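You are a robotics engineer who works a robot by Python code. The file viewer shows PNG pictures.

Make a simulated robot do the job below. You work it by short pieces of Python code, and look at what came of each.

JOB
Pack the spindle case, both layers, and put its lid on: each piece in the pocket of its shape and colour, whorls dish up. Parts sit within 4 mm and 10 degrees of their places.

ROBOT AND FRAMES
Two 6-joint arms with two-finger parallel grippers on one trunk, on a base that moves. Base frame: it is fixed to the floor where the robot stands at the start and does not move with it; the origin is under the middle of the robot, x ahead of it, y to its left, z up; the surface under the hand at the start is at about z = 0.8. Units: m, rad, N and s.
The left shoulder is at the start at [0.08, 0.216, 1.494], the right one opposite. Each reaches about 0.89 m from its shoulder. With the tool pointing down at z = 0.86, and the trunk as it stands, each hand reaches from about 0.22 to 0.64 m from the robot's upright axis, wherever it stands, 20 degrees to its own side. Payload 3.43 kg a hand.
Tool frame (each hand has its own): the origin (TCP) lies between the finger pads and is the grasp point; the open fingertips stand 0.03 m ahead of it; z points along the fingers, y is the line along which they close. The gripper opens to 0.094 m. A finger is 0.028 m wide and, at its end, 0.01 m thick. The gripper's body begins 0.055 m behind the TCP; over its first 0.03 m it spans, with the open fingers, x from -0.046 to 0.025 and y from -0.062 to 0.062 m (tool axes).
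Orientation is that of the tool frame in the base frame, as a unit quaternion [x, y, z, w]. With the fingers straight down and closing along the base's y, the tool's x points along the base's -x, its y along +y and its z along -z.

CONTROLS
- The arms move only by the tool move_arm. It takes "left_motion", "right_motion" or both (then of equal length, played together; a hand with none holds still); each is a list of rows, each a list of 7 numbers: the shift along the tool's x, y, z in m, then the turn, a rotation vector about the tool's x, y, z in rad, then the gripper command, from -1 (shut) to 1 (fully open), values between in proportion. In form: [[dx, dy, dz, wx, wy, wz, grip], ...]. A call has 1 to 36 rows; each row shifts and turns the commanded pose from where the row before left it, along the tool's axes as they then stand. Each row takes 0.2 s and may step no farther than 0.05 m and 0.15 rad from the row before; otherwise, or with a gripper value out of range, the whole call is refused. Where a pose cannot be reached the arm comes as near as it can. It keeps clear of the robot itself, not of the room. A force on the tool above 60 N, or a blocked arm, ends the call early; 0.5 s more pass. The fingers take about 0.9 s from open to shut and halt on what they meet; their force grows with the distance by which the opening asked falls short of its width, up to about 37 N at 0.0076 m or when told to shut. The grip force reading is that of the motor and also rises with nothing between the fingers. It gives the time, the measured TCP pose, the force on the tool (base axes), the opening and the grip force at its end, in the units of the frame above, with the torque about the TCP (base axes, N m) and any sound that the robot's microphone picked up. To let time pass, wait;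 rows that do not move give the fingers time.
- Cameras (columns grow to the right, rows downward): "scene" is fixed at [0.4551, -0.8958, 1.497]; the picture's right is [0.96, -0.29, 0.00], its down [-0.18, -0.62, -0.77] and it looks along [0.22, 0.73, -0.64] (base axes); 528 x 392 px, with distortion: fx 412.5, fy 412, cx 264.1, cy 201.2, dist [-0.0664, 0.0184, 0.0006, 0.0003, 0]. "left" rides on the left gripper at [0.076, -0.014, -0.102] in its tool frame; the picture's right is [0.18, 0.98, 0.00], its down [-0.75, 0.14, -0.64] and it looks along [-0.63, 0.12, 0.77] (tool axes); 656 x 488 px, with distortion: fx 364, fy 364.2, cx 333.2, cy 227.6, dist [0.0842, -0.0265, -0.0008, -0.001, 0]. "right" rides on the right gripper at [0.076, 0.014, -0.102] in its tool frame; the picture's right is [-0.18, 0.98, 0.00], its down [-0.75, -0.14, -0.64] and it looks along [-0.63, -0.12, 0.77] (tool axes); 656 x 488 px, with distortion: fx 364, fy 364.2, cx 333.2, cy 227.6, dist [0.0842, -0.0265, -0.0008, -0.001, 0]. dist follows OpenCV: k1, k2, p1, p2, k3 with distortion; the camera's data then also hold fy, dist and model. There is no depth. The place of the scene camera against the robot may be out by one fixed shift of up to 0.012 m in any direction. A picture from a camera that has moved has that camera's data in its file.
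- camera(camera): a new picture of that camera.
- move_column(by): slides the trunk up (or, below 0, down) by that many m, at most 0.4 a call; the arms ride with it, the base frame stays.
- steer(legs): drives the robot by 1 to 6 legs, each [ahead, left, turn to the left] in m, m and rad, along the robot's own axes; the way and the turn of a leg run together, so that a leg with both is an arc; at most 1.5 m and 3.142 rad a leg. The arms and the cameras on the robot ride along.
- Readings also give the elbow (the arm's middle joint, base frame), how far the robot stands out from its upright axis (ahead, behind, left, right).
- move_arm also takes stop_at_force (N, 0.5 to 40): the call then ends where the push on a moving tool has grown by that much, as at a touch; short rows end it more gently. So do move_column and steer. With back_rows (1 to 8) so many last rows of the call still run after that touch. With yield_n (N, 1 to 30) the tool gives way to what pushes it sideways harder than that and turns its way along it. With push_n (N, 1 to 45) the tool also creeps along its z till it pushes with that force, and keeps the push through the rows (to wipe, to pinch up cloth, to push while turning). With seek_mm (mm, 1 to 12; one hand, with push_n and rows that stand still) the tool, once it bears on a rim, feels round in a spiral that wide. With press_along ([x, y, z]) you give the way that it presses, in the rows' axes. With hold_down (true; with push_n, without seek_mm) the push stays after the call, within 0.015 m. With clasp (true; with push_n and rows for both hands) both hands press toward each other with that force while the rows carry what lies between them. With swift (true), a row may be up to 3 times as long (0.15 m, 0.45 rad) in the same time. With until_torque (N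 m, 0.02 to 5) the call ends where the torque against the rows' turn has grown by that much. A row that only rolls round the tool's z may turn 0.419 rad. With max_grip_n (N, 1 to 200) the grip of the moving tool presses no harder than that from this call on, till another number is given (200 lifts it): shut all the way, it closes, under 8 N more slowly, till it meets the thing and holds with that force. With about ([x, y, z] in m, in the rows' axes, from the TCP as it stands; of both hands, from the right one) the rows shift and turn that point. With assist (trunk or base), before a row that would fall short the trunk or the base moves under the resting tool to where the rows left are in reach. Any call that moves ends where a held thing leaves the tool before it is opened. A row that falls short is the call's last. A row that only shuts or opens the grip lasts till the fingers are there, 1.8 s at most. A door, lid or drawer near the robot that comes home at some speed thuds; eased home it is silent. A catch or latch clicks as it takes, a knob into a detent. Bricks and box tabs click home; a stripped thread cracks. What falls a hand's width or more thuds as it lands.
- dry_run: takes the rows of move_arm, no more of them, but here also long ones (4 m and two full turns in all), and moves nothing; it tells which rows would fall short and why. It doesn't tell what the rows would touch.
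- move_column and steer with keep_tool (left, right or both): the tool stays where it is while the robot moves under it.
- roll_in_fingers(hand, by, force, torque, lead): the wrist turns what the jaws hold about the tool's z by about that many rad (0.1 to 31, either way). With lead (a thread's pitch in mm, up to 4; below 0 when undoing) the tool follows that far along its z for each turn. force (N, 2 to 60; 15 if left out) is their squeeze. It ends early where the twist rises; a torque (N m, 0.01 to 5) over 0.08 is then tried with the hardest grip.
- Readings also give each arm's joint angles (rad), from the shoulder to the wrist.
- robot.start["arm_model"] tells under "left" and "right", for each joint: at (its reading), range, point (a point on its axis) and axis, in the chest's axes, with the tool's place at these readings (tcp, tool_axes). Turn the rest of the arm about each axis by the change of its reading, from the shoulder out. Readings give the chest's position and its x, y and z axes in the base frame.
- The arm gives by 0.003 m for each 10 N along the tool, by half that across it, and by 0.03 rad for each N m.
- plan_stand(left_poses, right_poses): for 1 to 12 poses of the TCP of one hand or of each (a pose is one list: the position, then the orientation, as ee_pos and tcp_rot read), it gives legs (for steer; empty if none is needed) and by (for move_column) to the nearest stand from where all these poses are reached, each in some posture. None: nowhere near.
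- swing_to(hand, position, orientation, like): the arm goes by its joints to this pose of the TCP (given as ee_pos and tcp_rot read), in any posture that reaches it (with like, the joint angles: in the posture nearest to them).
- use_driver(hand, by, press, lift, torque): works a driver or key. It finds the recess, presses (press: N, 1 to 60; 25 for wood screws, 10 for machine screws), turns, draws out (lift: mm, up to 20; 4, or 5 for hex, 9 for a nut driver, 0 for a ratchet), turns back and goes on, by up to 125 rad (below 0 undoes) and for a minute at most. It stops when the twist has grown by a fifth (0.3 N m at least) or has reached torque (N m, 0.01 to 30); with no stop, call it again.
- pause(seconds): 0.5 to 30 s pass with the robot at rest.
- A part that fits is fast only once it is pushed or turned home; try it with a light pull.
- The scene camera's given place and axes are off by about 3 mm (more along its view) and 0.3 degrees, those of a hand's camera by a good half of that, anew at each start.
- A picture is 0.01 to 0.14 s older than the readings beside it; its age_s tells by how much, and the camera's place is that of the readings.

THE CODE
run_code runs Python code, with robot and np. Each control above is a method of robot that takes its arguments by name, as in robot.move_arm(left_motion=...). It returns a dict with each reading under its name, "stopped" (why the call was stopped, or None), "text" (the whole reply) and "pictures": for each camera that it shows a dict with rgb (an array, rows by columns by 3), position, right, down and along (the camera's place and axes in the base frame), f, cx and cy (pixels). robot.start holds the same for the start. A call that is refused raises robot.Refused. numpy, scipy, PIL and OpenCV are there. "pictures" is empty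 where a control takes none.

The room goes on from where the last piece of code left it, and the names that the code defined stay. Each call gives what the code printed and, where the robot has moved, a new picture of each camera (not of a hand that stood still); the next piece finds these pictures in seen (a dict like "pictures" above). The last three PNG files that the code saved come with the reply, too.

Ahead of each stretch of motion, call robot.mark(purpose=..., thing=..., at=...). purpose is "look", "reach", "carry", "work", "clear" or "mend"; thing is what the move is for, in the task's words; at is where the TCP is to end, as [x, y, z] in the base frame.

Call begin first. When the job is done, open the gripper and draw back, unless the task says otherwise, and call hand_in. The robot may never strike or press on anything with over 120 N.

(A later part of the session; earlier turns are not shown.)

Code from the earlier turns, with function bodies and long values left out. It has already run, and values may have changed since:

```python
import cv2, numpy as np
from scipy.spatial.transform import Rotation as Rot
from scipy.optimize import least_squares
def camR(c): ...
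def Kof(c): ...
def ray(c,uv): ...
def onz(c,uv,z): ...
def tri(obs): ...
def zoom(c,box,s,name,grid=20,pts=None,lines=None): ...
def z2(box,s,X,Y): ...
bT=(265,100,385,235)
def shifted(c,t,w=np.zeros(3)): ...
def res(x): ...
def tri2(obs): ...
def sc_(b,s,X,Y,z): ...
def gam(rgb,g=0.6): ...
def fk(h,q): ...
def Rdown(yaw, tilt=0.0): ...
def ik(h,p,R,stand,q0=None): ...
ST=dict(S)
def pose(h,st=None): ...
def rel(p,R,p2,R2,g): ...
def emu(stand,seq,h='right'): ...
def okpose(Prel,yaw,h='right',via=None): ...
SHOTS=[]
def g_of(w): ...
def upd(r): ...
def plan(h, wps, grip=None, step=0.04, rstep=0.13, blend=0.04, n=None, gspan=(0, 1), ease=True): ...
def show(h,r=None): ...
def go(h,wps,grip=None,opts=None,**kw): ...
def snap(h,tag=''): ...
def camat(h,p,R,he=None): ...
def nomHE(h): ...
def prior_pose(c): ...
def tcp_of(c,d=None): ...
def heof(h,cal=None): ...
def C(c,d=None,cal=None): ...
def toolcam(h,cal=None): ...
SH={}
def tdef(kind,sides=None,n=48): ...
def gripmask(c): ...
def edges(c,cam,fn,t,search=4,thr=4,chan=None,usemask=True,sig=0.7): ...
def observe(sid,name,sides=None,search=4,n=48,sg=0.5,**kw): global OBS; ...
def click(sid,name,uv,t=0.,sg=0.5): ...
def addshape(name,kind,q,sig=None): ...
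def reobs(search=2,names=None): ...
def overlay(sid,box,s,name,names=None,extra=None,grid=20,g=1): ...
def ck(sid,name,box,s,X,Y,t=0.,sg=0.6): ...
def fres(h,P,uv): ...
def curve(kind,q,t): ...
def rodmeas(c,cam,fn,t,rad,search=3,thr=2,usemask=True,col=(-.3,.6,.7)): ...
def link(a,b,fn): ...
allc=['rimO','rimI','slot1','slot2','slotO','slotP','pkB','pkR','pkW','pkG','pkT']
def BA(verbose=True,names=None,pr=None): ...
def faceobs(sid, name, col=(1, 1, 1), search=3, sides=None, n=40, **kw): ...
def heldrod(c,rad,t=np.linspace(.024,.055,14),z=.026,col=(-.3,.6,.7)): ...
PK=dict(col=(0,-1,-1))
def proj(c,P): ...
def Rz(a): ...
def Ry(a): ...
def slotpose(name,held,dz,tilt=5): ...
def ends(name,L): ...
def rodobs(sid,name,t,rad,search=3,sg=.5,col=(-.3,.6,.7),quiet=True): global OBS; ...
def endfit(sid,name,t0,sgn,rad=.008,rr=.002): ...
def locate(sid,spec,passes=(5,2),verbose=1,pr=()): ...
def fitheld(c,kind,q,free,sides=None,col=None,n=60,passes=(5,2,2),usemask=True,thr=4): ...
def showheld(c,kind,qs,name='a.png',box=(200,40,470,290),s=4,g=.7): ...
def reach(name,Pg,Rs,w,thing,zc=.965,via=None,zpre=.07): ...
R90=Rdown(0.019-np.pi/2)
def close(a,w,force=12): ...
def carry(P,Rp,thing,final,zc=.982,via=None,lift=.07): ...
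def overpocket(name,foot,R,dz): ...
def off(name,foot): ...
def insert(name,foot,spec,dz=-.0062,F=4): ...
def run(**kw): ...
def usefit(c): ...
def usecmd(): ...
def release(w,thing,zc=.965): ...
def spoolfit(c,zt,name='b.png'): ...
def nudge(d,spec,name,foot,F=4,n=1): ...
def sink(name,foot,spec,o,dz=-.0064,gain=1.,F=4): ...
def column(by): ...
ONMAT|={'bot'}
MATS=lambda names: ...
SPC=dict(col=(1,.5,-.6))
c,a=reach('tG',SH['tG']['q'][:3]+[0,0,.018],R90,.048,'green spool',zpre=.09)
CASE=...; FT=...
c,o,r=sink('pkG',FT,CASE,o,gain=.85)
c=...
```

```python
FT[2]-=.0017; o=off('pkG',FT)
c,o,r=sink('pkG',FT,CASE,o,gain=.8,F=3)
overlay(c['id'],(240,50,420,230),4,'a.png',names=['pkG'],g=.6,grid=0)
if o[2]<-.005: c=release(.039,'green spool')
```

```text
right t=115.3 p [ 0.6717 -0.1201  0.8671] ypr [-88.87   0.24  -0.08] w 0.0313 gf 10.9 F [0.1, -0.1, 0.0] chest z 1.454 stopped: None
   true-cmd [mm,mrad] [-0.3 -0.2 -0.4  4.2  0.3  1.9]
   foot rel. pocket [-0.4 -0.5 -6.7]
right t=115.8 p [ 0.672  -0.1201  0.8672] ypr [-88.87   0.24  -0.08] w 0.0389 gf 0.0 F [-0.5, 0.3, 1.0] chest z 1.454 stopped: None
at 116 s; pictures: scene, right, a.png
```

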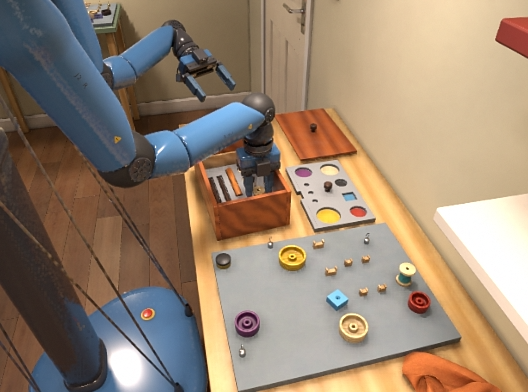

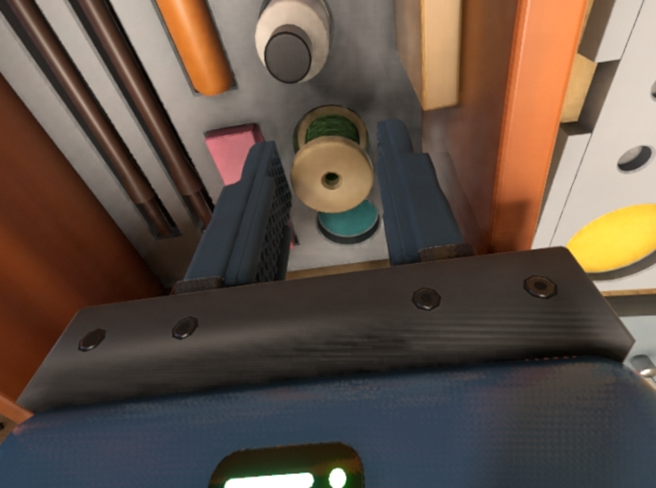

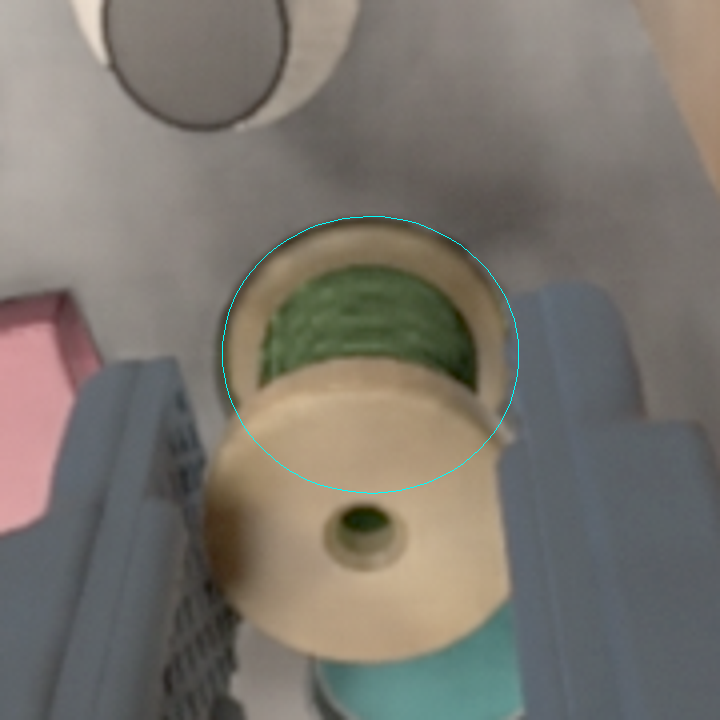

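```python
def reachfar(name,Pg,Rs,w,thing,drop=.095,zc=.968,via=None):
    p,R=usecmd(); robot.mark(purpose='reach',thing=thing,at=[float(v) for v in Pg]); Ph=Pg+[0,0,drop]
    wps=[(np.r_[p[:2],zc],R)]+(via or [])+[(Ph,Rs)]
    t=robot.dry_run(right_motion=plan('right',wps,g_of(w),blend=.06))['text']
    if 'fall short' in t: print(t); return None,None
    r=go('right',wps,grip=g_of(w),gspan=(.3,.5),blend=.06)
    c=snap('right','over '+name); locate(c['id'],MATS(sorted(ONMAT))); p,R=usefit(c)
    if np.abs(p-Ph).max()>.004: return c,None
    column(-(p[2]-Pg[2]))
    c=snap('right','at '+name); locate(c['id'],MATS(sorted(ONMAT))); p,R=usefit(c); a=R.T@(SH[name]['q'][:3]-p); print(name,'in tool',a); return c,a
c,a=reachfar('tT',SH['tT']['q'][:3]+[0,0,.018],R90,.048,'teal spool')
if a is not None and np.hypot(*a[:2])<.004 and .013<a[2]<.022:
    c=close(a,.032); ZT=a[2]; top,ft=spoolfit(c,ZT,'a.png'); ONMAT.discard('tT')
    if 0.029<ST['right_width']<0.033:
        FT=[(top[0]+ft[0]+.0012)/2,0,ZT+.04]; P=overpocket('pkT',FT,R90,.005)-[.0002,.0004,0]
        robot.mark(purpose='carry',thing='teal spool',at=[float(v) for v in P-[0,0,.011]])
        column(1.454-ST['chest position'][2]); p,R=usecmd()
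        r=go('right',[((0.82,-0.37,.982),R90),(np.r_[P[:2],.982],R90),(P,R90)],blend=.04)
        c=snap('right','pre pkT')
        addshape('cG','circle',list(SH['pkG']['q'][:2])+[.8525,.0158],[.001,.001,.0005,.0002])
        CASE=[('slotP','f',dict(sides=(2,),**PK)),('slot1','f',dict(sides=(3,0),n=60,**PK)),('slot2','f',dict(sides=(3,0),n=60,**PK)),('rimI','e',dict(n=150)),('rimO','e',dict(n=150)),('pkT','f',dict(sides=(40,140),n=16,**PK))]
        locate(c['id'],CASE); usefit(c); o=off('pkT',FT); print('foot rel. pocket',o)
        overlay(c['id'],(0,0,656,330),2,'b.png',names=allc,g=.7); showheld(c,'circle',[top,ft],'c.png',box=(240,50,420,230))
```

```text
right t=119.2 p [ 0.8891 -0.4553  0.9687] ypr [-88.7    0.33  -0.16] w 0.0486 gf 0.1 F [0.4, 0.1, 0.6] chest z 1.454 stopped: None
shot 61 tcp [ 0.89   -0.4547  0.9684] d [ 0.05  0.03 -0.48 -0.15 -0.17 -0.08] sd [0.31 0.3  0.35 1.08 1.   0.85] [('mat', 46, 0.09), ('sq', 32, 0.14), ('tT', 39, 0.08), ('wC', 30, 0.07), ('wR', 38, 0.12)]
   true-cmd [mm,mrad] [ 2.1  0.8 -1.   5.1  0.6  3.3]
right t=120.9 p [ 0.8882 -0.4547  0.8748] ypr [-88.87   0.33  -0.16] w 0.0486 gf 0.0 F [0.7, -0.6, 0.5] chest z 1.3605 stopped: None
shot 62 tcp [ 0.8897 -0.4547  0.8742] d [-0.08 -0.05 -0.25 -0.23  0.32  0.76] sd [0.27 0.26 0.27 1.14 0.97 0.84] [('mat', 8, 0.09), ('sq', 19, 0.09), ('tT', 37, 0.2), ('wC', 18, 0.15), ('wR', 14, 0.23)]
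   true-cmd [mm,mrad] [ 1.8  0.8 -1.3  5.5  0.7  1.7]
tT in tool [-0.0009 -0.0018  0.0177]
right t=122.6 p [ 0.8866 -0.4552  0.8753] ypr [-88.7    0.24  -0.08] w 0.0312 gf 10.4 F [-0.1, 0.2, 1.1] chest z 1.3605 stopped: None
held [ 0.0001 -0.0001  0.0177  0.016 ] n 28 res 0.12
held [-0.001  -0.0004  0.0537  0.016 ] n 30 res 0.1
right t=124.3 p [ 0.8874 -0.4555  0.9667] ypr [-88.7    0.24  -0.08] w 0.0312 gf 9.9 F [0.2, -0.7, -0.1] chest z 1.452 stopped: None
right t=127.6 p [ 0.6723 -0.168   0.8837] ypr [-88.7    0.24  -0.08] w 0.0312 gf 9.8 F [-0.3, -0.3, 0.8] chest z 1.4521 stopped: None
shot 64 tcp [ 0.6732 -0.1679  0.8814] d [ 0.1   0.2  -1.04 -0.08 -0.9   0.19] sd [0.19 0.24 0.24 1.15 1.07 0.91] [('slot1', 27, 0.08), ('slot2', 26, 0.05), ('rimI', 12, 0.12), ('rimO', 12, 0.17), ('pkT', 16, 0.34)]
   true-cmd [mm,mrad] [0.6 0.4 0.1 4.8 0.2 3.8]
foot rel. pocket [0.0005 0.0003 0.0051]
at 128 s; pictures: scene, right, a.png, b.png, c.png
```

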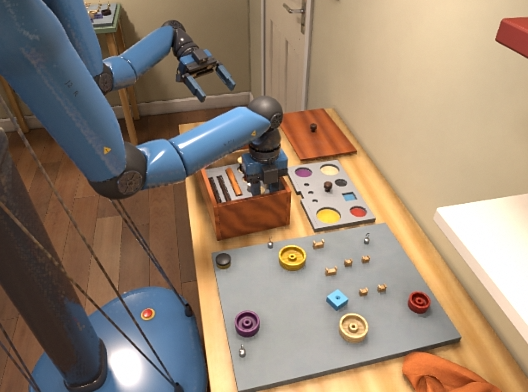

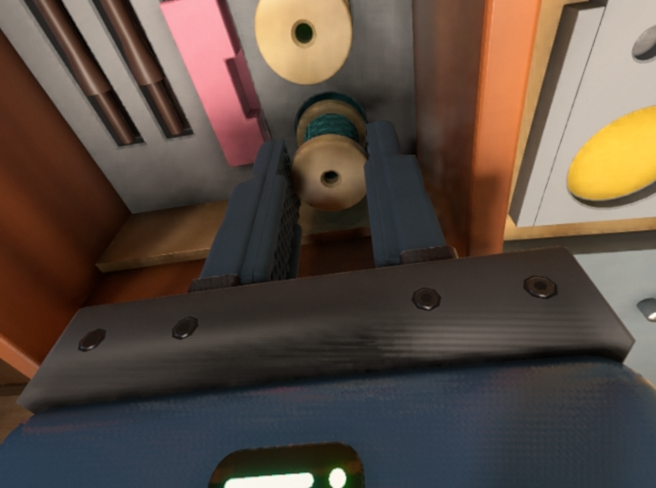

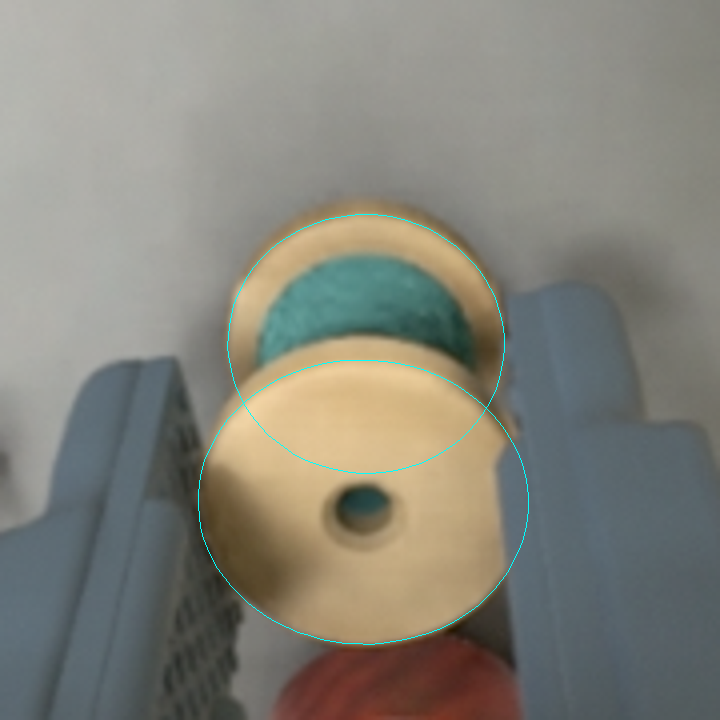

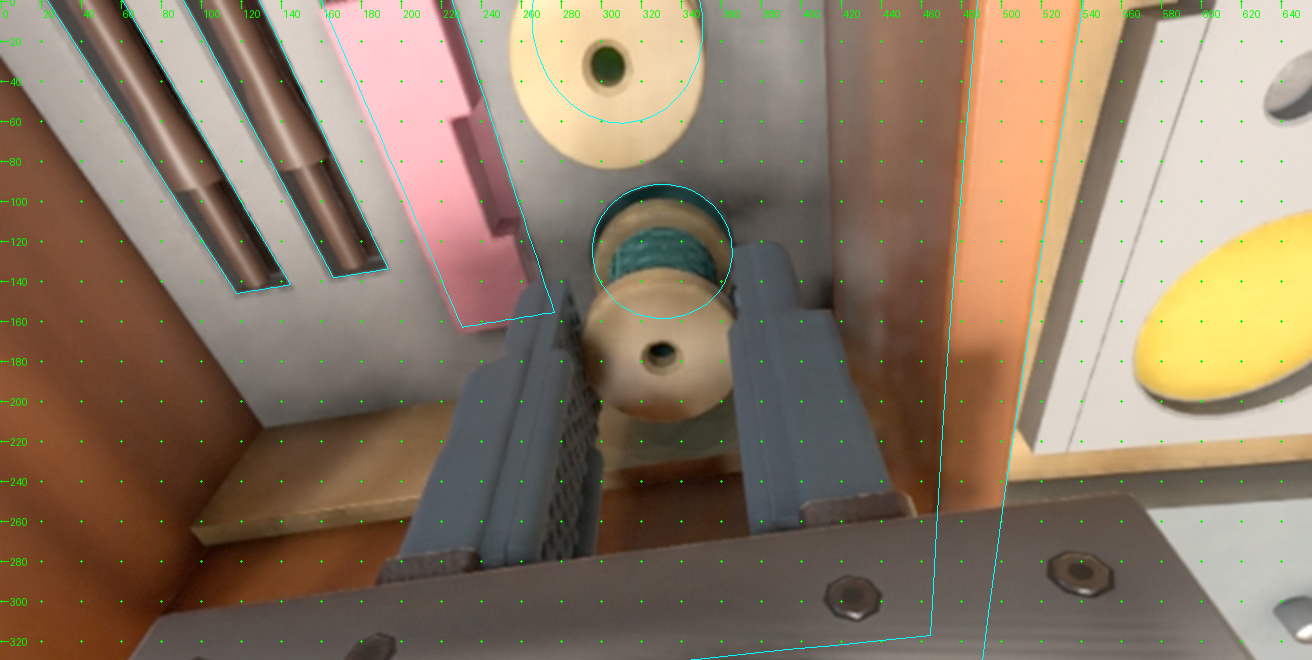

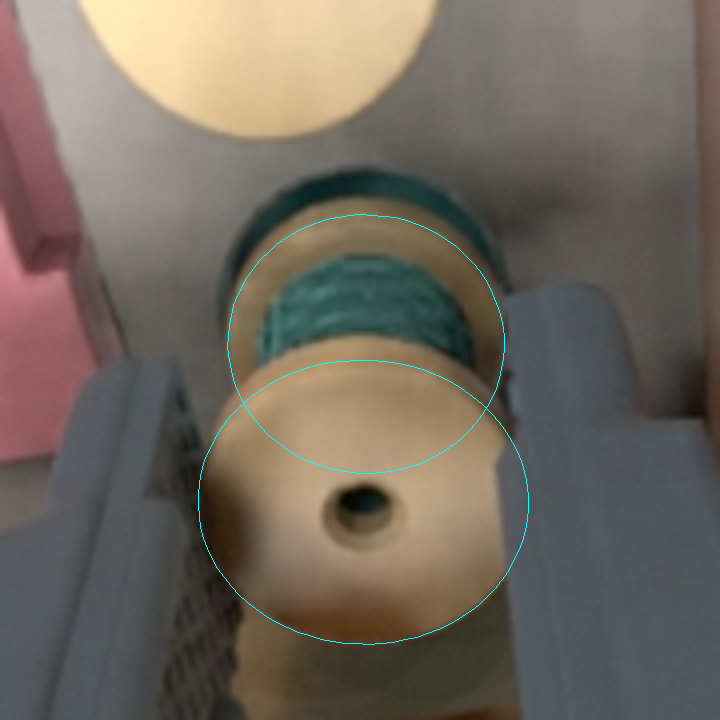

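```python
c,o,r=sink('pkT',FT,CASE,o,gain=.5,F=3)
overlay(c['id'],(240,50,420,230),4,'a.png',names=['pkT'],g=.6,grid=0)
if o[2]<-.005: c=release(.039,'teal spool'); locate(c['id'],CASE,verbose=0)
zt=.8195
pts={'tray':[(447,1162),(996,1065),(655,538),(187,610)],'uP':[(346,648)],'uC':[(582,627)],'uK':[(683,744)],'uS':[(761,868)],'uR':[(839,1003)],'uY':[(572,1036)],'u1':[(374,762)],'u2':[(412,833)],'u3':[(451,908)]}
for k,v in pts.items(): print(k,onz(C(0),[z2(bT,9,*p) for p in v],zt)[:,:2].tolist())
print([(c['id'],c['tag']) for c in SHOTS if c['hand']=='right' and 'd' in c])
```

```text
right t=128.7 p [ 0.6717 -0.1676  0.8692] ypr [-88.7    0.24  -0.08] w 0.0312 gf 10.1 F [-0.3, -0.1, -0.4] chest z 1.4521 stopped: None
   true-cmd [mm,mrad] [-0.1  0.2 -0.3  4.5 -1.7  2.7]
   foot rel. pocket [-0.4 -0.2 -6.9]
right t=129.2 p [ 0.6719 -0.1676  0.8689] ypr [-88.7    0.24  -0.08] w 0.0394 gf 0.0 F [-1.2, -0.2, 0.6] chest z 1.4521 stopped: None
tray [[0.7679850119194371, -0.25995895000687297], [0.9235115502755539, -0.26781159606605554], [0.9388612408169055, -0.013297949887170257], [0.7828079572883436, -0.008072093187908913]]
uP [[0.8230340571815383, -0.04085024935436876]]
uC [[0.8969358352028827, -0.051341104946365235]]
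uK [[0.9019665659349636, -0.11449052302707219]]
uS [[0.8989636660453313, -0.17387960794706048]]
uR [[0.8941792357796949, -0.23287246053784372]]
uY [[0.8186701893875559, -0.22423647646137757]]
u1 [[0.8107483069023946, -0.09641369857632598]]
u2 [[0.8092465237951868, -0.13061463059162925]]
u3 [[0.8074345598977776, -0.16497546174126332]]
[(1, 'start'), (4, 'pre-drive'), (5, 'after drive'), (6, 'after column'), (9, 'over sp1'), (10, 'at sp1'), (11, 'closed sp1'), (12, 'over slot2'), (14, 'pre slot2'), (15, 'released sp1'), (16, 'released sp1'), (17, 'at sp2'), (19, 'closed sp2'), (20, 'over slot1'), (21, 'pre slot1'), (22, 'in slot1'), (23, 'released sp2'), (24, 'at nost'), (25, 'closed nost'), (26, 'pre slotO'), (27, 'in slotO'), (28, 'released nost'), (29, 'at pink'), (31, 'pre slotP'), (32, 'in slotP'), (33, 'slotP shift'), (34, 'in slotP'), (35, 'released pink'), (36, 'at tB'), (38, 'pre pkB'), (39, 'in pkB'), (40, 'shift'), (41, 'in pkB'), (43, 'at tR'), (44, 'closed'), (45, 'pre pkR'), (46, 'nudge'), (47, 'in pkR'), (49, 'over bottle'), (50, 'at bottle'), (52, 'pre pkW'), (53, 'in pkW'), (55, 'at tG'), (57, 'pre pkG'), (58, 'in pkG'), (59, 'in pkG'), (61, 'over tT'), (62, 'at tT'), (64, 'pre pkT'), (65, 'in pkT'), (66, 'released')]
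at 129 s; pictures: scene, right, a.png
```

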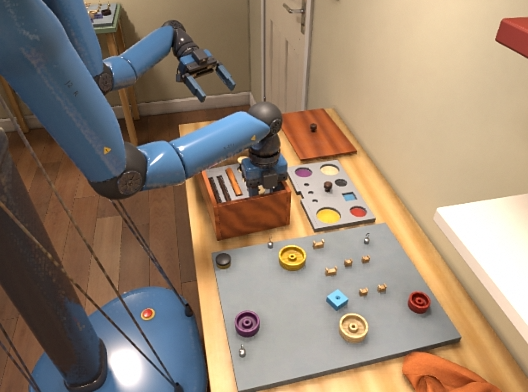

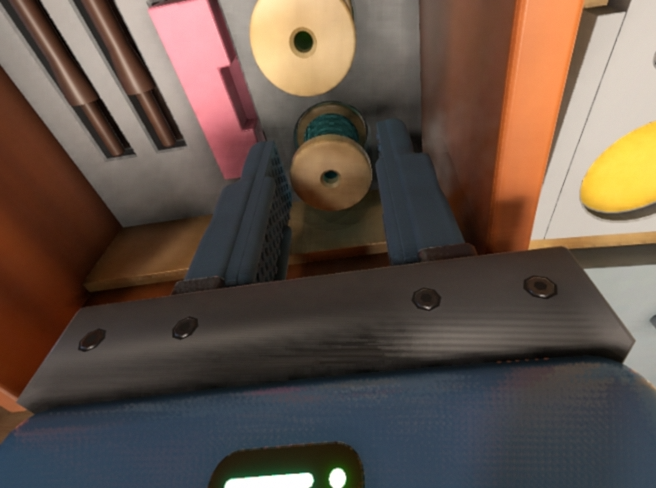

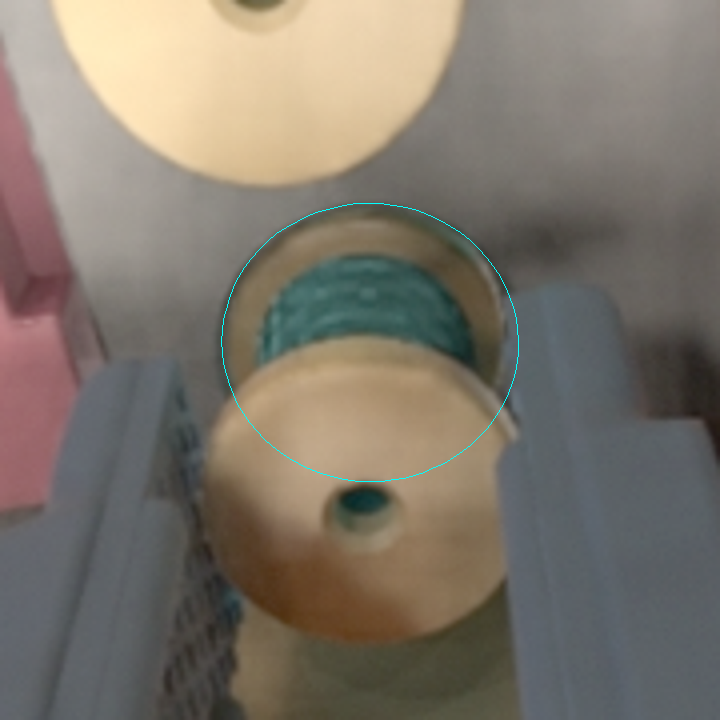

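```python
yt=-.056
addshape('tray','rect',[.8533,-.1373,.8195,yt,.156,.254])
for n,p in{'uP':(.823,-.0409,.024),'uC':(.8969,-.0513,.027),'uK':(.902,-.1145,.019),'uR':(.8942,-.2329,.021),'uY':(.8187,-.2242,.030),'u1':(.8107,-.0964,.007),'u2':(.8092,-.1306,.007),'u3':(.8074,-.165,.007)}.items():
    addshape(n,'circle',[p[0],p[1],.8185,p[2]])
addshape('uS','rect',[.899,-.1739,.8185,yt,.032,.032])
UP=['uP','uC','uK','uR','uY','u1','u2','u3','uS']
for n in UP[1:]: link('uP',n,lambda a,b:(a[2]-b[2])/1e-4)
link('tray','uS',lambda a,b:(a[3]-b[3])/1e-3)
Rt=Rdown(yt-np.pi/2); Ph=np.array([.8533,-.1373,.965]); p,R=usecmd()
robot.mark(purpose='reach',thing='upper tray',at=[.8533,-.1373,.862])
r=go('right',[(np.r_[p[:2],.968],R),(Ph,Rt)],grip=g_of(.05),gspan=(.5,.7),blend=.05)
c=snap('right','over tray'); cT=c; print(c['id'])
overlay(c['id'],(0,0,656,330),2,'a.png',names=UP+['tray','rimO']); overlay(0,(275,150,385,240),9,'b.png',names=UP+['tray'])
```

```text
right t=131.7 p [ 0.852  -0.1378  0.9657] ypr [-92.92  -0.01  -0.32] w 0.05 gf 0.1 F [-0.3, 0.3, 0.3] chest z 1.4521 stopped: None
67
at 132 s; pictures: scene, right, a.png, b.png
```

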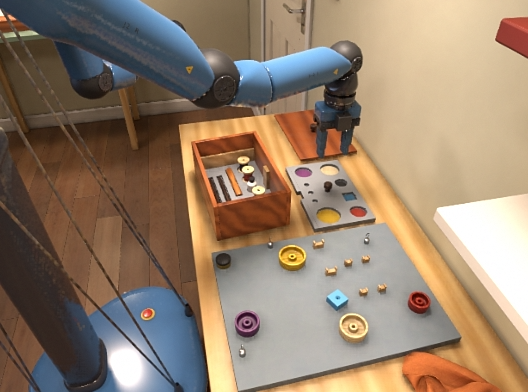

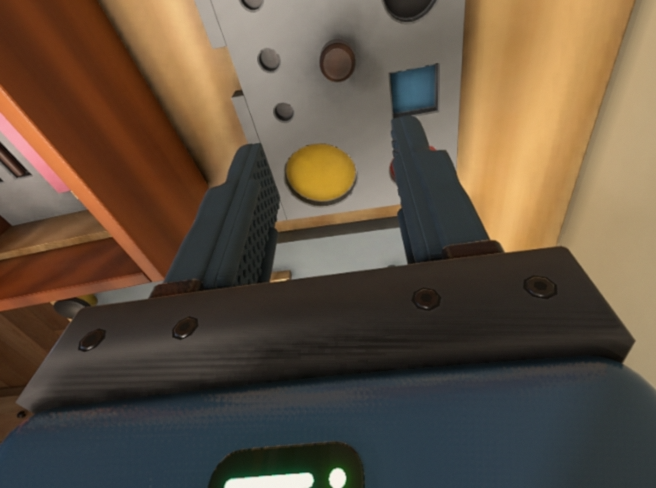

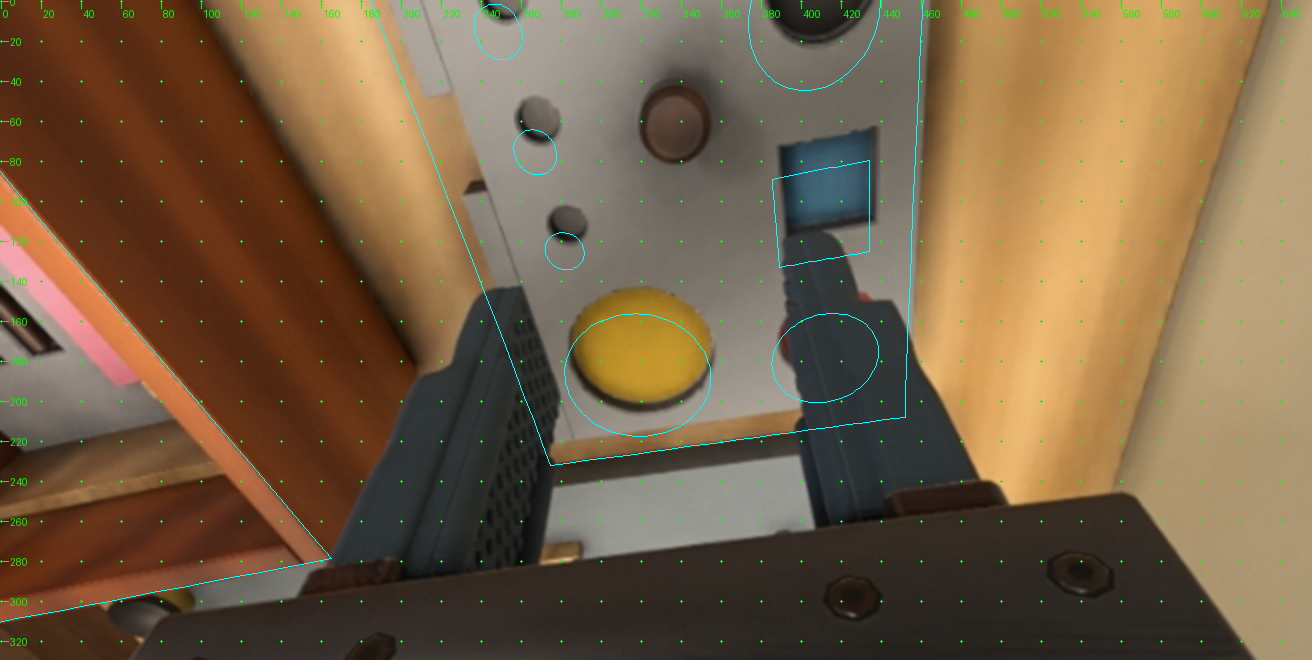

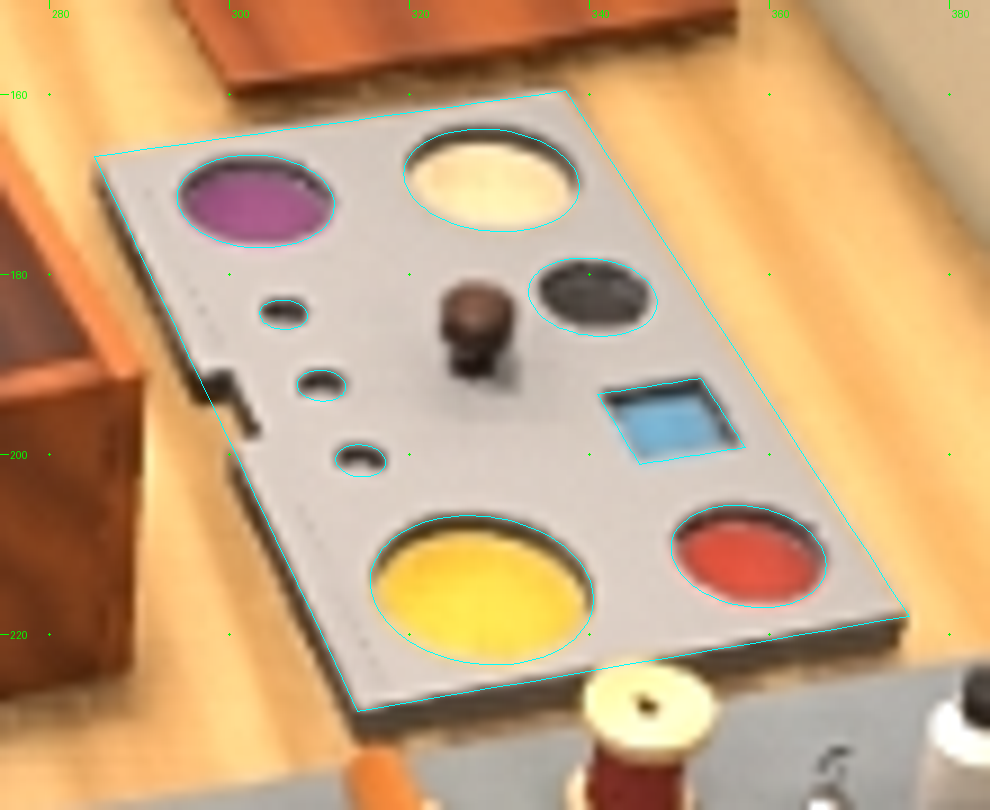

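```python
for nm,a_,b_ in[('u2',(268.5,59),(412,833)),('u3',(283.5,111),(451,908)),('uY',(320.5,174),(572,1036)),('uS',(413.5,89.5),(761,868)),('knob',(337,63.5),(567,750))]:
    print(nm,tri([(C(67),a_),(C(0),z2(bT,9,*b_))]))
zt=.8105
for k,v in pts.items():
    P=onz(C(0),[z2(bT,9,*p) for p in v],zt+(.001 if k=='tray' else 0)); SH[k]['q'][:3]=P.mean(0); SH[k]['q0'][:3]=P.mean(0)
SH['uK']['q'][3]=.017
IN={'uP':(0,38,39,40,41),'uC':(0,),'uK':(0,67),'uR':(0,49,50),'uY':(0,5,6,12,57,58,59,64,65,67),'u1':(0,38,39,45,46,47),'u2':(0,45,46,47,57,58,67),'u3':(0,12,57,58,59,67),'uS':(0,49,67)}
for s in(6,3,2):
    for n,ids in IN.items():
        for sid in ids: faceobs(sid,n,search=s if sid else min(s,3),n=16 if n in('u1','u2','u3') else 40,**PK)
    observe(67,'rimO',search=3,n=150); observe(67,'mat',(2,),search=3,n=150)
    BA(0)
for s in(5,2):
    for sid,sd_ in((0,(0,3)),(67,(0,1)),(49,(0,1)),(50,(0,1)),(6,(0,3)),(64,(0,3)),(65,(0,3)),(38,(2,3)),(39,(2,3))):
        faceobs(sid,'tray',search=s if sid else 2,sides=sd_,n=90,col=(-.3,.3,1))
    faceobs(0,'tray',search=2,sides=(1,2),n=60,col=(-.3,.3,1))
    BA(0)
BA(1,pr=UP+['tray','rimI','rimO'])
overlay(67,(180,0,500,260),4,'a.png',names=UP+['tray']); overlay(38,(500,60,656,380),4,'b.png',names=UP+['tray']); overlay(57,(500,0,656,300),4,'c.png',names=UP+['tray'])
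```

```text
u2 (array([ 0.8126, -0.1227,  0.8126]), [array([0.5, 0.1]), array([-0.1, -0. ])])
u3 (array([ 0.8108, -0.1575,  0.8127]), [array([0.3, 0.1]), array([-0.1, -0. ])])
uY (array([ 0.823 , -0.2154,  0.8107]), [array([0.5, 0.1]), array([-0.2, -0. ])])
uS (array([ 0.9036, -0.165 ,  0.8112]), [array([1.1, 0.2]), array([-0.3,  0. ])])
knob (array([ 0.8569, -0.1283,  0.8375]), [array([-0.3, -0.1]), array([0.1, 0. ])])
right [-1.11  1.7  -1.23  2.21 -0.92  2.62] sd [0.22 0.14 0.71 0.46 0.52 0.62]
66 [-0.26  0.2   0.15 -0.13 -0.1  -0.25] [ 0.6729 -0.1683  0.8701]
67 [ 0.28  0.08 -0.01  0.09 -0.06  0.33] [ 0.8529 -0.1371  0.9659]
uP [ 0.8267 -0.0324  0.8121  0.0234] sd [0.3 0.3 0.7 0.1] [(0, 40, 0.07), (38, 22, 0.09), (39, 19, 0.11), (40, 20, 0.13), (41, 18, 0.16)]
uC [ 0.9019 -0.0422  0.8121  0.028 ] sd [0.9 1.3 0.7 0.7] [(0, 25, 0.04)]
uK [ 0.9063 -0.1065  0.8121  0.0166] sd [0.3 0.5 0.7 0.3] [(0, 40, 0.11), (67, 14, 0.2)]
uR [ 0.8992 -0.226   0.8121  0.0206] sd [0.2 0.3 0.7 0.1] [(0, 40, 0.05), (49, 28, 0.13), (50, 38, 0.11)]
uY [ 0.8225 -0.2165  0.8122  0.0297] sd [0.2 0.3 0.7 0.1] [(6, 27, 0.21), (12, 26, 0.36), (57, 14, 0.44), (58, 12, 0.15), (59, 10, 0.17), (64, 24, 0.29), (65, 21, 0.29), (67, 40, 0.28)]
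u1 [ 0.8147 -0.0875  0.8121  0.0066] sd [0.2 0.3 0.7 0.1] [(0, 16, 0.12), (38, 8, 0.25), (45, 16, 0.14), (46, 16, 0.14), (47, 16, 0.22)]
u2 [ 0.8127 -0.1229  0.8121  0.0069] sd [0.2 0.3 0.7 0.1] [(0, 16, 0.21), (45, 12, 0.37), (46, 10, 0.36), (57, 7, 0.15), (58, 7, 0.22), (67, 16, 0.26)]
u3 [ 0.8105 -0.1578  0.8121  0.0067] sd [0.2 0.3 0.7 0. ] [(0, 16, 0.18), (12, 13, 0.16), (57, 16, 0.12), (58, 16, 0.07), (59, 15, 0.23), (67, 16, 0.35)]
uS [ 0.9032 -0.1662  0.8121 -0.0568  0.0321  0.0319] sd [0.3 0.3 0.7 1.4 0.3 0.2] [(0, 52, 0.08), (49, 31, 0.13), (67, 43, 0.17)]
tray [ 0.8574 -0.1283  0.8129 -0.0568  0.1571  0.2576] sd [0.2 0.3 0.7 1.  0.2 0.3] [(49, 24, 0.04), (50, 19, 0.06), (6, 13, 0.11), (64, 27, 0.07), (65, 23, 0.09), (38, 15, 0.05), (39, 13, 0.05), (0, 40, 0.15)]
rimI [ 0.6309 -0.0747  0.9077  0.0216  0.1608  0.2607] sd [0.2 0.3 0.7 0.7 0.2 0.4] [(46, 9, 0.11), (47, 7, 0.27), (57, 9, 0.17), (58, 11, 0.1), (59, 8, 0.08), (64, 12, 0.1), (65, 6, 0.07), (66, 9, 0.26)]
rimO [ 0.631  -0.0747  0.9076  0.0211  0.179   0.279 ] sd [0.2 0.3 0.7 0.7 0.2 0.4] [(4, 11, 0.1), (20, 23, 0.14), (57, 11, 0.27), (58, 11, 0.3), (59, 9, 0.51), (64, 12, 0.11), (65, 6, 0.27), (67, 55, 0.19)]
at 132 s; pictures: a.png, b.png, c.png
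```

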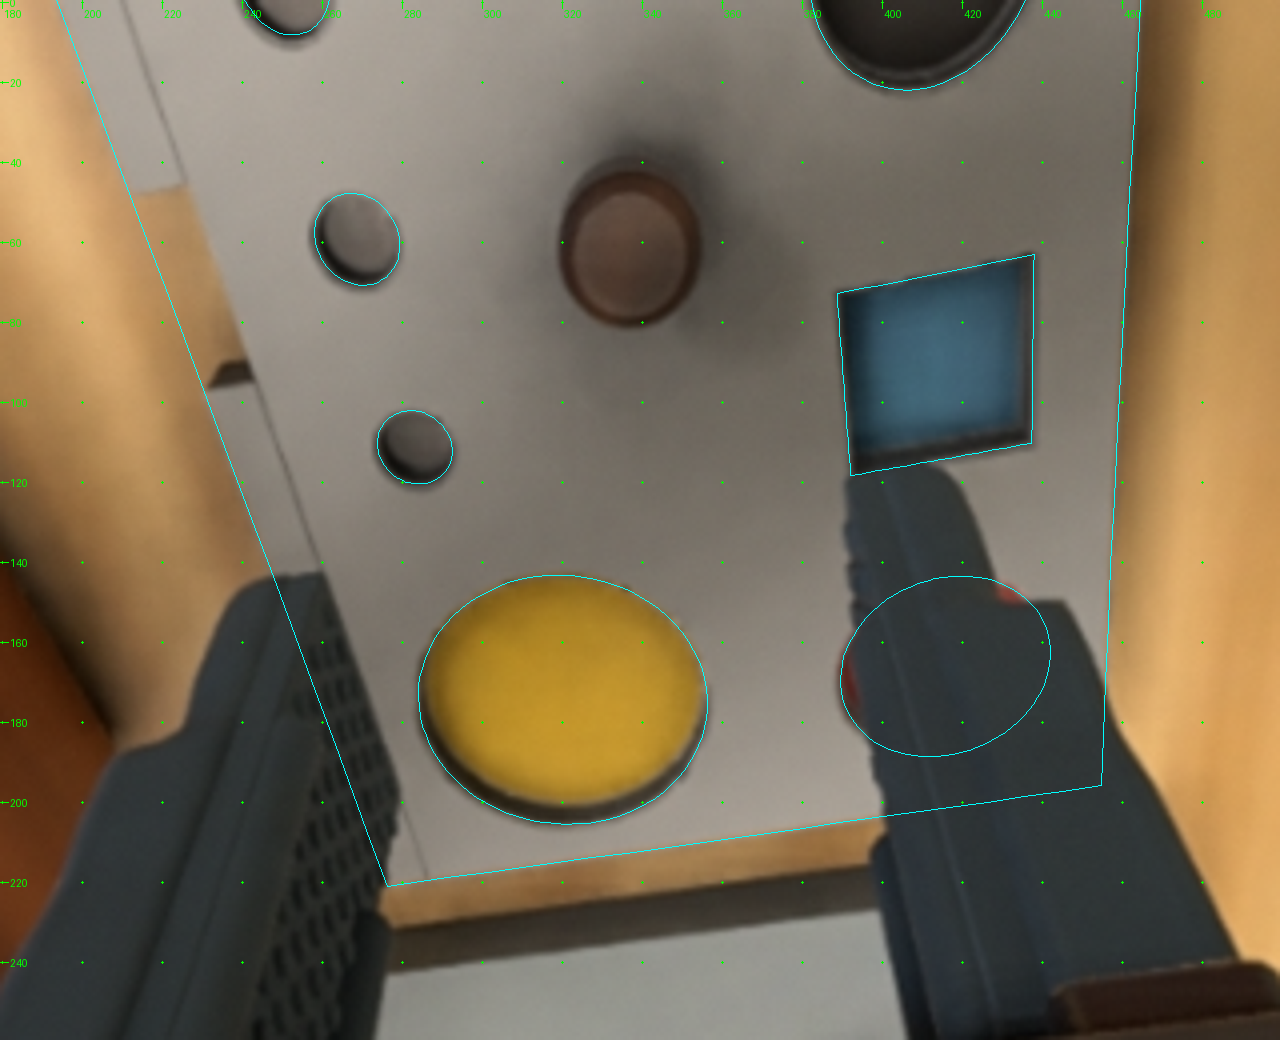

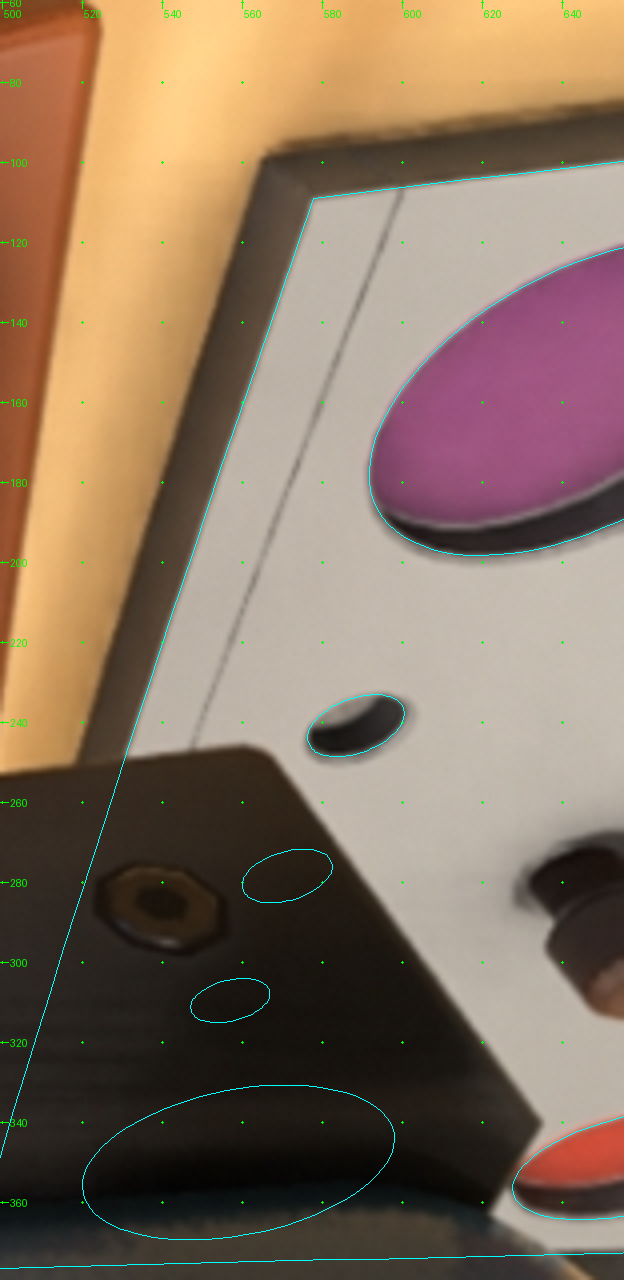

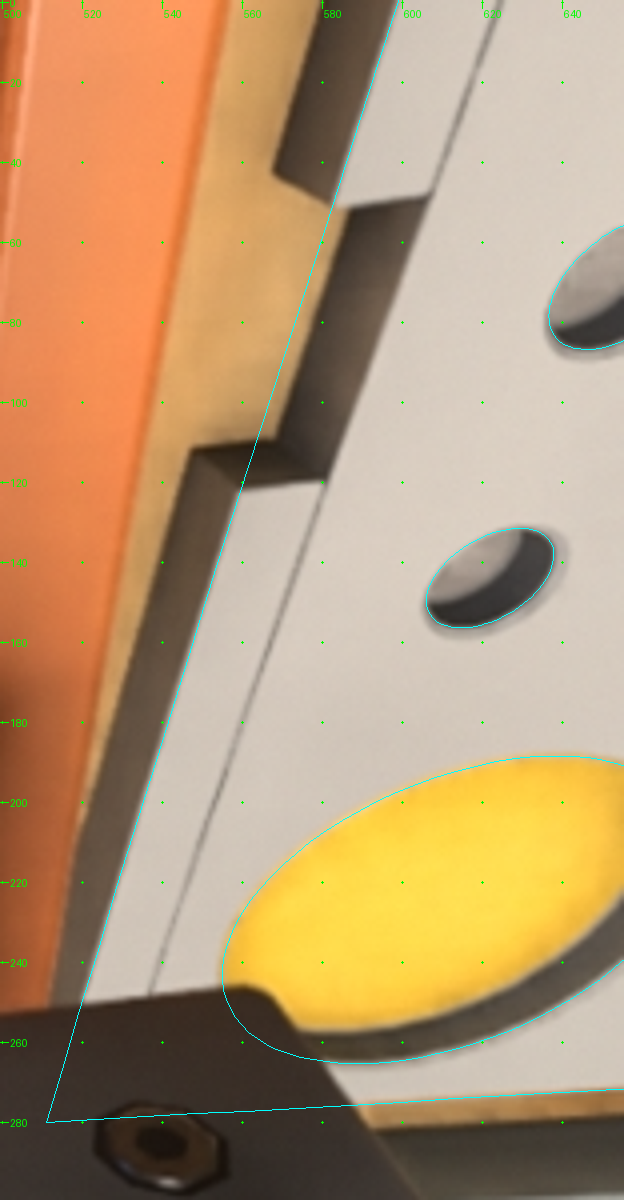

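```python
def loc(name,P): q=SH[name]['q']; return (np.array(P)-q[:3])@Rz(q[3])
print('notch',loc('tray',onz(C(57),[(583,51),(607,47.5),(581,119.5),(560,122)],.8129)).round(4).tolist())
b_=(140,0)
K1=tri([(C(12),z2(b_,3,1208,320)),(C(20),z2(b_,2,899,195)),(C(57),(421,90))]); K2=tri([(C(12),z2(b_,3,1240,146)),(C(20),z2(b_,2,932,64))]); print('key',K1,loc('rimI',K1[0]),K2,loc('rimI',K2[0]))
L1=tri([(C(12),z2(b_,3,1130,735)),(C(20),z2(b_,2,819,494))]);L2=tri([(C(12),z2(b_,3,1130,715)),(C(20),z2(b_,2,819,483))]); print('ledge',L1,L2,loc('rimI',L2[0]))
TL={n:loc('tray',SH[n]['q'][:3]) for n in UP}; print({k:v.round(4).tolist() for k,v in TL.items()})
q=SH['tray']['q']; Rt=Rdown(q[3]-np.pi/2); usefit(SHOTS[67]); p,R=usecmd()
r=go('right',[([q[0]-.001,q[1]-.0006,.935],Rt)],grip=g_of(.038),step=.03)
column(-.082)
c=snap('right','at knob'); TRAY=[(n,'f',dict(n=16 if n in('u1','u2','u3') else 40,**PK)) for n in UP]+[('tray','f',dict(sides=(1,3),n=90,col=(-.3,.3,1)))]
locate(c['id'],TRAY); p,R=usefit(c); a=R.T@(SH['tray']['q'][:3]-p); print(a)
overlay(c['id'],(0,0,656,330),2,'a.png',names=UP+['tray'])
```

```text
notch [[-0.0784, 0.0154, -0.0], [-0.0692, 0.0155, -0.0], [-0.0692, -0.0158, -0.0], [-0.0784, -0.0158, -0.0]]
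key (array([ 0.7021, -0.0867,  0.8789]), [array([-0.1,  0.2]), array([0. , 0.1]), array([ 0.1, -0.5])]) [ 0.0709 -0.0135 -0.0288] (array([ 0.698 , -0.057 ,  0.8849]), [array([-0.3,  0. ]), array([ 0.4, -0. ])]) [ 0.0674  0.0163 -0.0228]
ledge (array([ 0.6937, -0.163 ,  0.8996]), [array([-0.2, -0. ]), array([0.2, 0. ])]) (array([ 0.7243, -0.2187,  0.8378]), [array([-0.1, -0. ]), array([0.1, 0. ])]) [ 0.0903 -0.146  -0.0699]
{'uP': [-0.0361, 0.094, -0.0008], 'uC': [0.0395, 0.0885, -0.0008], 'uK': [0.0476, 0.0245, -0.0008], 'uR': [0.0473, -0.0952, -0.0008], 'uY': [-0.0299, -0.0901, -0.0007], 'u1': [-0.0449, 0.0383, -0.0008], 'u2': [-0.0449, 0.0029, -0.0008], 'u3': [-0.0451, -0.0321, -0.0008], 'uS': [0.0479, -0.0352, -0.0008]}
   true-cmd [mm,mrad] [-0.4  0.2  0.9  2.7  4.1  5.1]
right t=133.2 p [ 0.8565 -0.1279  0.9342] ypr [-92.92   0.16  -0.  ] w 0.0379 gf 0.1 F [0.9, -0.4, 0.1] chest z 1.4521 stopped: None
right t=134.8 p [ 0.8555 -0.1268  0.8524] ypr [-92.92   0.16  -0.  ] w 0.0379 gf 0.0 F [0.6, -0.7, 0.1] chest z 1.3708 stopped: None
shot 68 tcp [ 0.8566 -0.1274  0.8532] d [ 0.45 -0.67  0.33 -0.18 -0.81  0.05] sd [0.2  0.21 0.24 1.1  1.14 0.95] [('uK', 40, 0.21), ('uY', 7, 0.39), ('u1', 16, 0.35), ('u2', 11, 0.24), ('uS', 17, 0.17), ('tray', 23, 0.18)]
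   true-cmd [mm,mrad] [ 0.2  1.5  0.2  3.8 -0.9  5.9]
[-0.001   0.0008  0.0403]
at 135 s; pictures: scene, right, left, a.png
```

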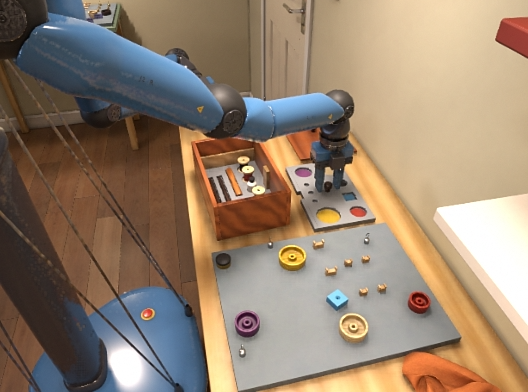

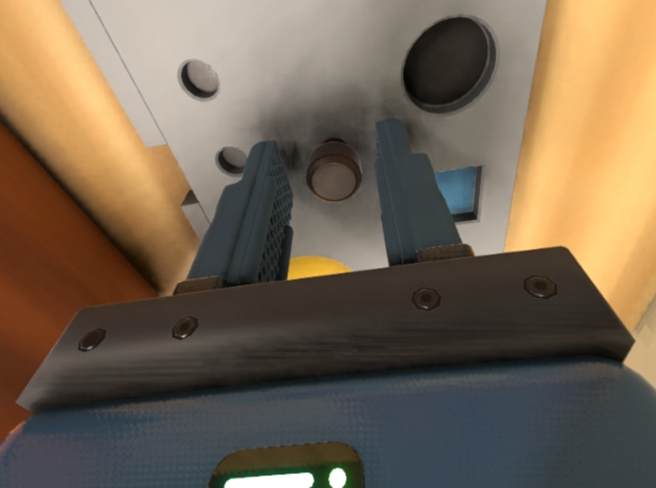

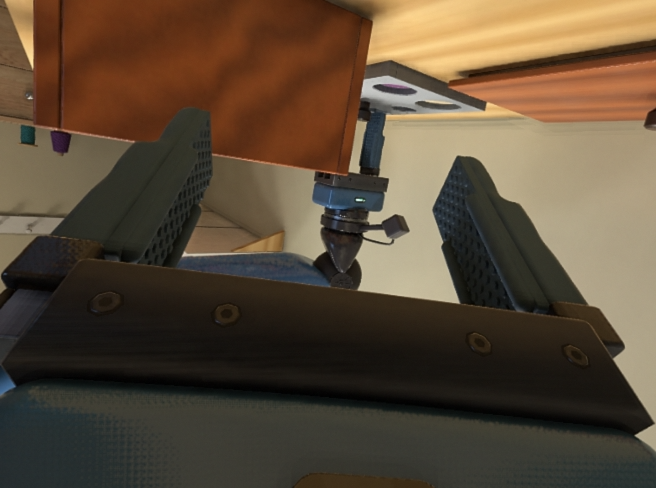

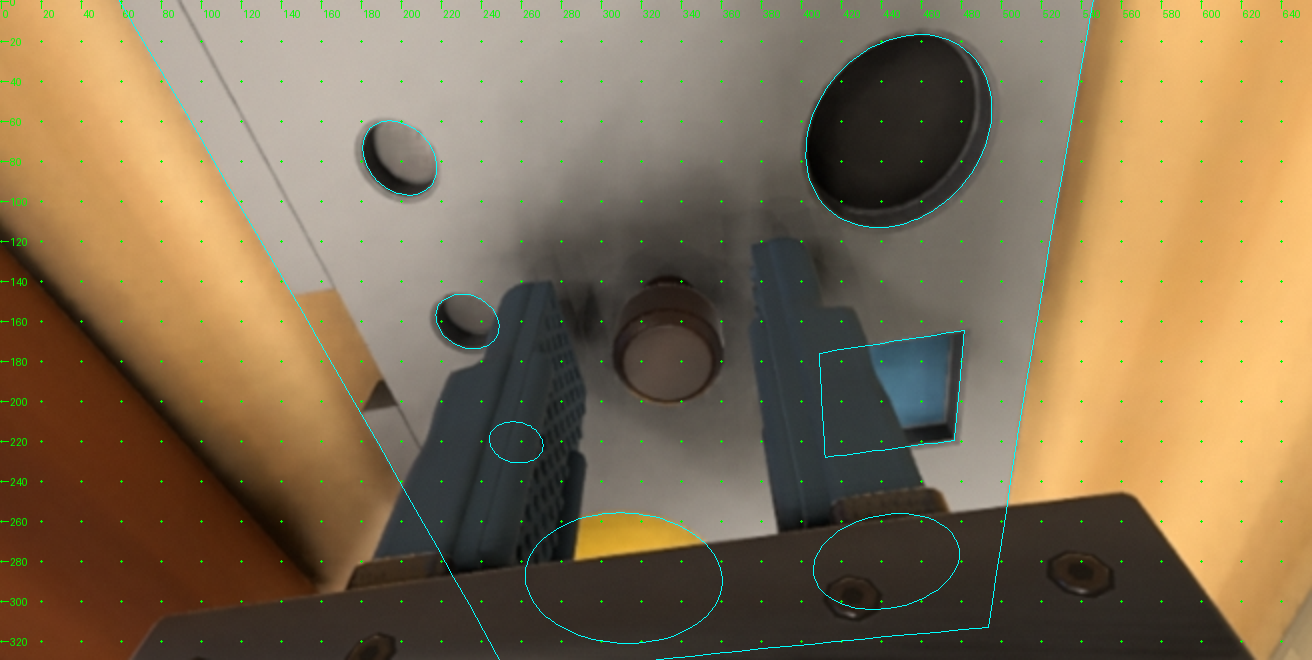

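```python
qT=SH['tray']['q'].copy()
TF={n:(SH[n]['kind'],np.r_[loc('tray',SH[n]['q'][:3]),SH[n]['q'][3:]] if SH[n]['kind']=='circle' else np.r_[loc('tray',SH[n]['q'][:3]),0,SH[n]['q'][4:]]) for n in UP}
TF['edge']=('rect',np.array([0,0,0,0,qT[4],qT[5]]))
def fitrigid(c,cam,feats,p0,R0,sig=(.002,.002,.001,.01,.01,.02),passes=(5,2,2),quiet=False):
    # feats: (kind,q_local,sides,col,n); returns the body's pose in the frame of cam
    v=np.zeros(6); body=lambda v:(p0+v[:3],Rot.from_rotvec(v[3:]).as_matrix()@R0)
    for s in passes:
        E=[]; p,R=body(v)
        for kind,q,sides,col,n in feats:
            fn=lambda t,kind=kind,q=q:curve(kind,q,t)@R.T+p; ch=None
            if col is not None:
                ts=tdef(kind,sides,n); uu=proj(cam,fn(ts)); k=int(np.argmin(np.linalg.norm(uu-[328,150],axis=1))); t0=ts[k:k+1]
                u=uu[k]; tg=proj(cam,fn(t0+1e-3))[0]-u; inn=proj(cam,(curve(kind,q,t0)*.98+.02*q[:3])@R.T+p)[0]
                ch=-np.sign(np.array([tg[1],-tg[0]])@(u-inn))*np.array(col)/np.linalg.norm(col)/1.7
            e=edges(c,cam,fn,tdef(kind,sides,n),s,3,chan=ch)
            if len(e)>=4: E.append((curve(kind,q,e[:,0]),e,.5*np.sqrt(max(1,len(e)/10))))
        def f(v):
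            p,R=body(v); return np.concatenate([((proj(cam,P@R.T+p)-e[:,1:3])*e[:,3:5]).sum(1)/w for P,e,w in E]+[v/np.array(sig)])
        o=least_squares(f,v,loss='soft_l1',f_scale=1.,x_scale=1e-3); v=o.x
    if not quiet: print('   rigid d',(v*1e3).round(1),'n',[len(e) for _,e,_ in E],'res',np.median(np.abs(o.fun)).round(2))
    return body(v)
TFE=lambda names,edge=(1,3):[(TF[n][0],TF[n][1],None,PK['col'],16 if n in('u1','u2','u3') else 40) for n in names]+([('rect',TF['edge'][1],edge,None,90)] if edge else [])
pT,RT=R.T@(qT[:3]-p),R.T@Rz(qT[3])
c=close(a*[.6,.6,1],.02,force=200)
pT,RT=fitrigid(c,toolcam('right'),TFE(['uK','u1','u2','u3','uS','uY']),pT*[0,0,1],RT,sig=(.002,.002,.0005,.004,.004,.02)); print(pT,Rot.from_matrix(RT@Rdown(-np.pi/2)).as_rotvec(degrees=True))
if .017<ST['right_width']<.022:
    robot.mark(purpose='carry',thing='upper tray',at=[.631,-.0747,.917])
    column(1.46-ST['chest position'][2])
    c=snap('right','tray lifted'); print(c['id'])
    pT2,RT2=fitrigid(c,toolcam('right'),TFE(['uK','u1','u2','u3','uS','uY']),pT,RT); print(pT2,Rot.from_matrix(RT2@Rdown(-np.pi/2)).as_rotvec(degrees=True))
    T=toolcam('right'); zoom(c,(0,0,656,330),2,'a.png',lines=[proj(T,curve(k,q,np.linspace(0,2*np.pi if k=='circle' else 4,161))@RT2.T+pT2) for k,q in TF.values()])
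```

```text
right t=135.9 p [ 0.8564 -0.1289  0.8532] ypr [-92.92   0.16  -0.  ] w 0.0214 gf 36.8 F [0.4, 0.4, 0.4] chest z 1.3708 stopped: None
   rigid d [ 0.2 -0.2  0.6  1.3  0.   0.4] n [40, 16, 16, 31, 6, 27] res 0.25
[ 0.0002 -0.0002  0.0409] [ 0.1155 -0.2177  0.365 ]
right t=137.6 p [ 0.856  -0.1289  0.9423] ypr [-92.92   0.16  -0.17] w 0.0215 gf 37.6 F [-0.1, 0.3, -1.9] chest z 1.4579 stopped: None
70
   rigid d [ 0.   0.  -0.1 -0.   0.2 -0.9] n [40, 16, 16, 31, 5, 27] res 0.3
[ 0.0003 -0.0002  0.0408] [ 0.1144 -0.208   0.316 ]
at 138 s; pictures: scene, right, left, a.png
```

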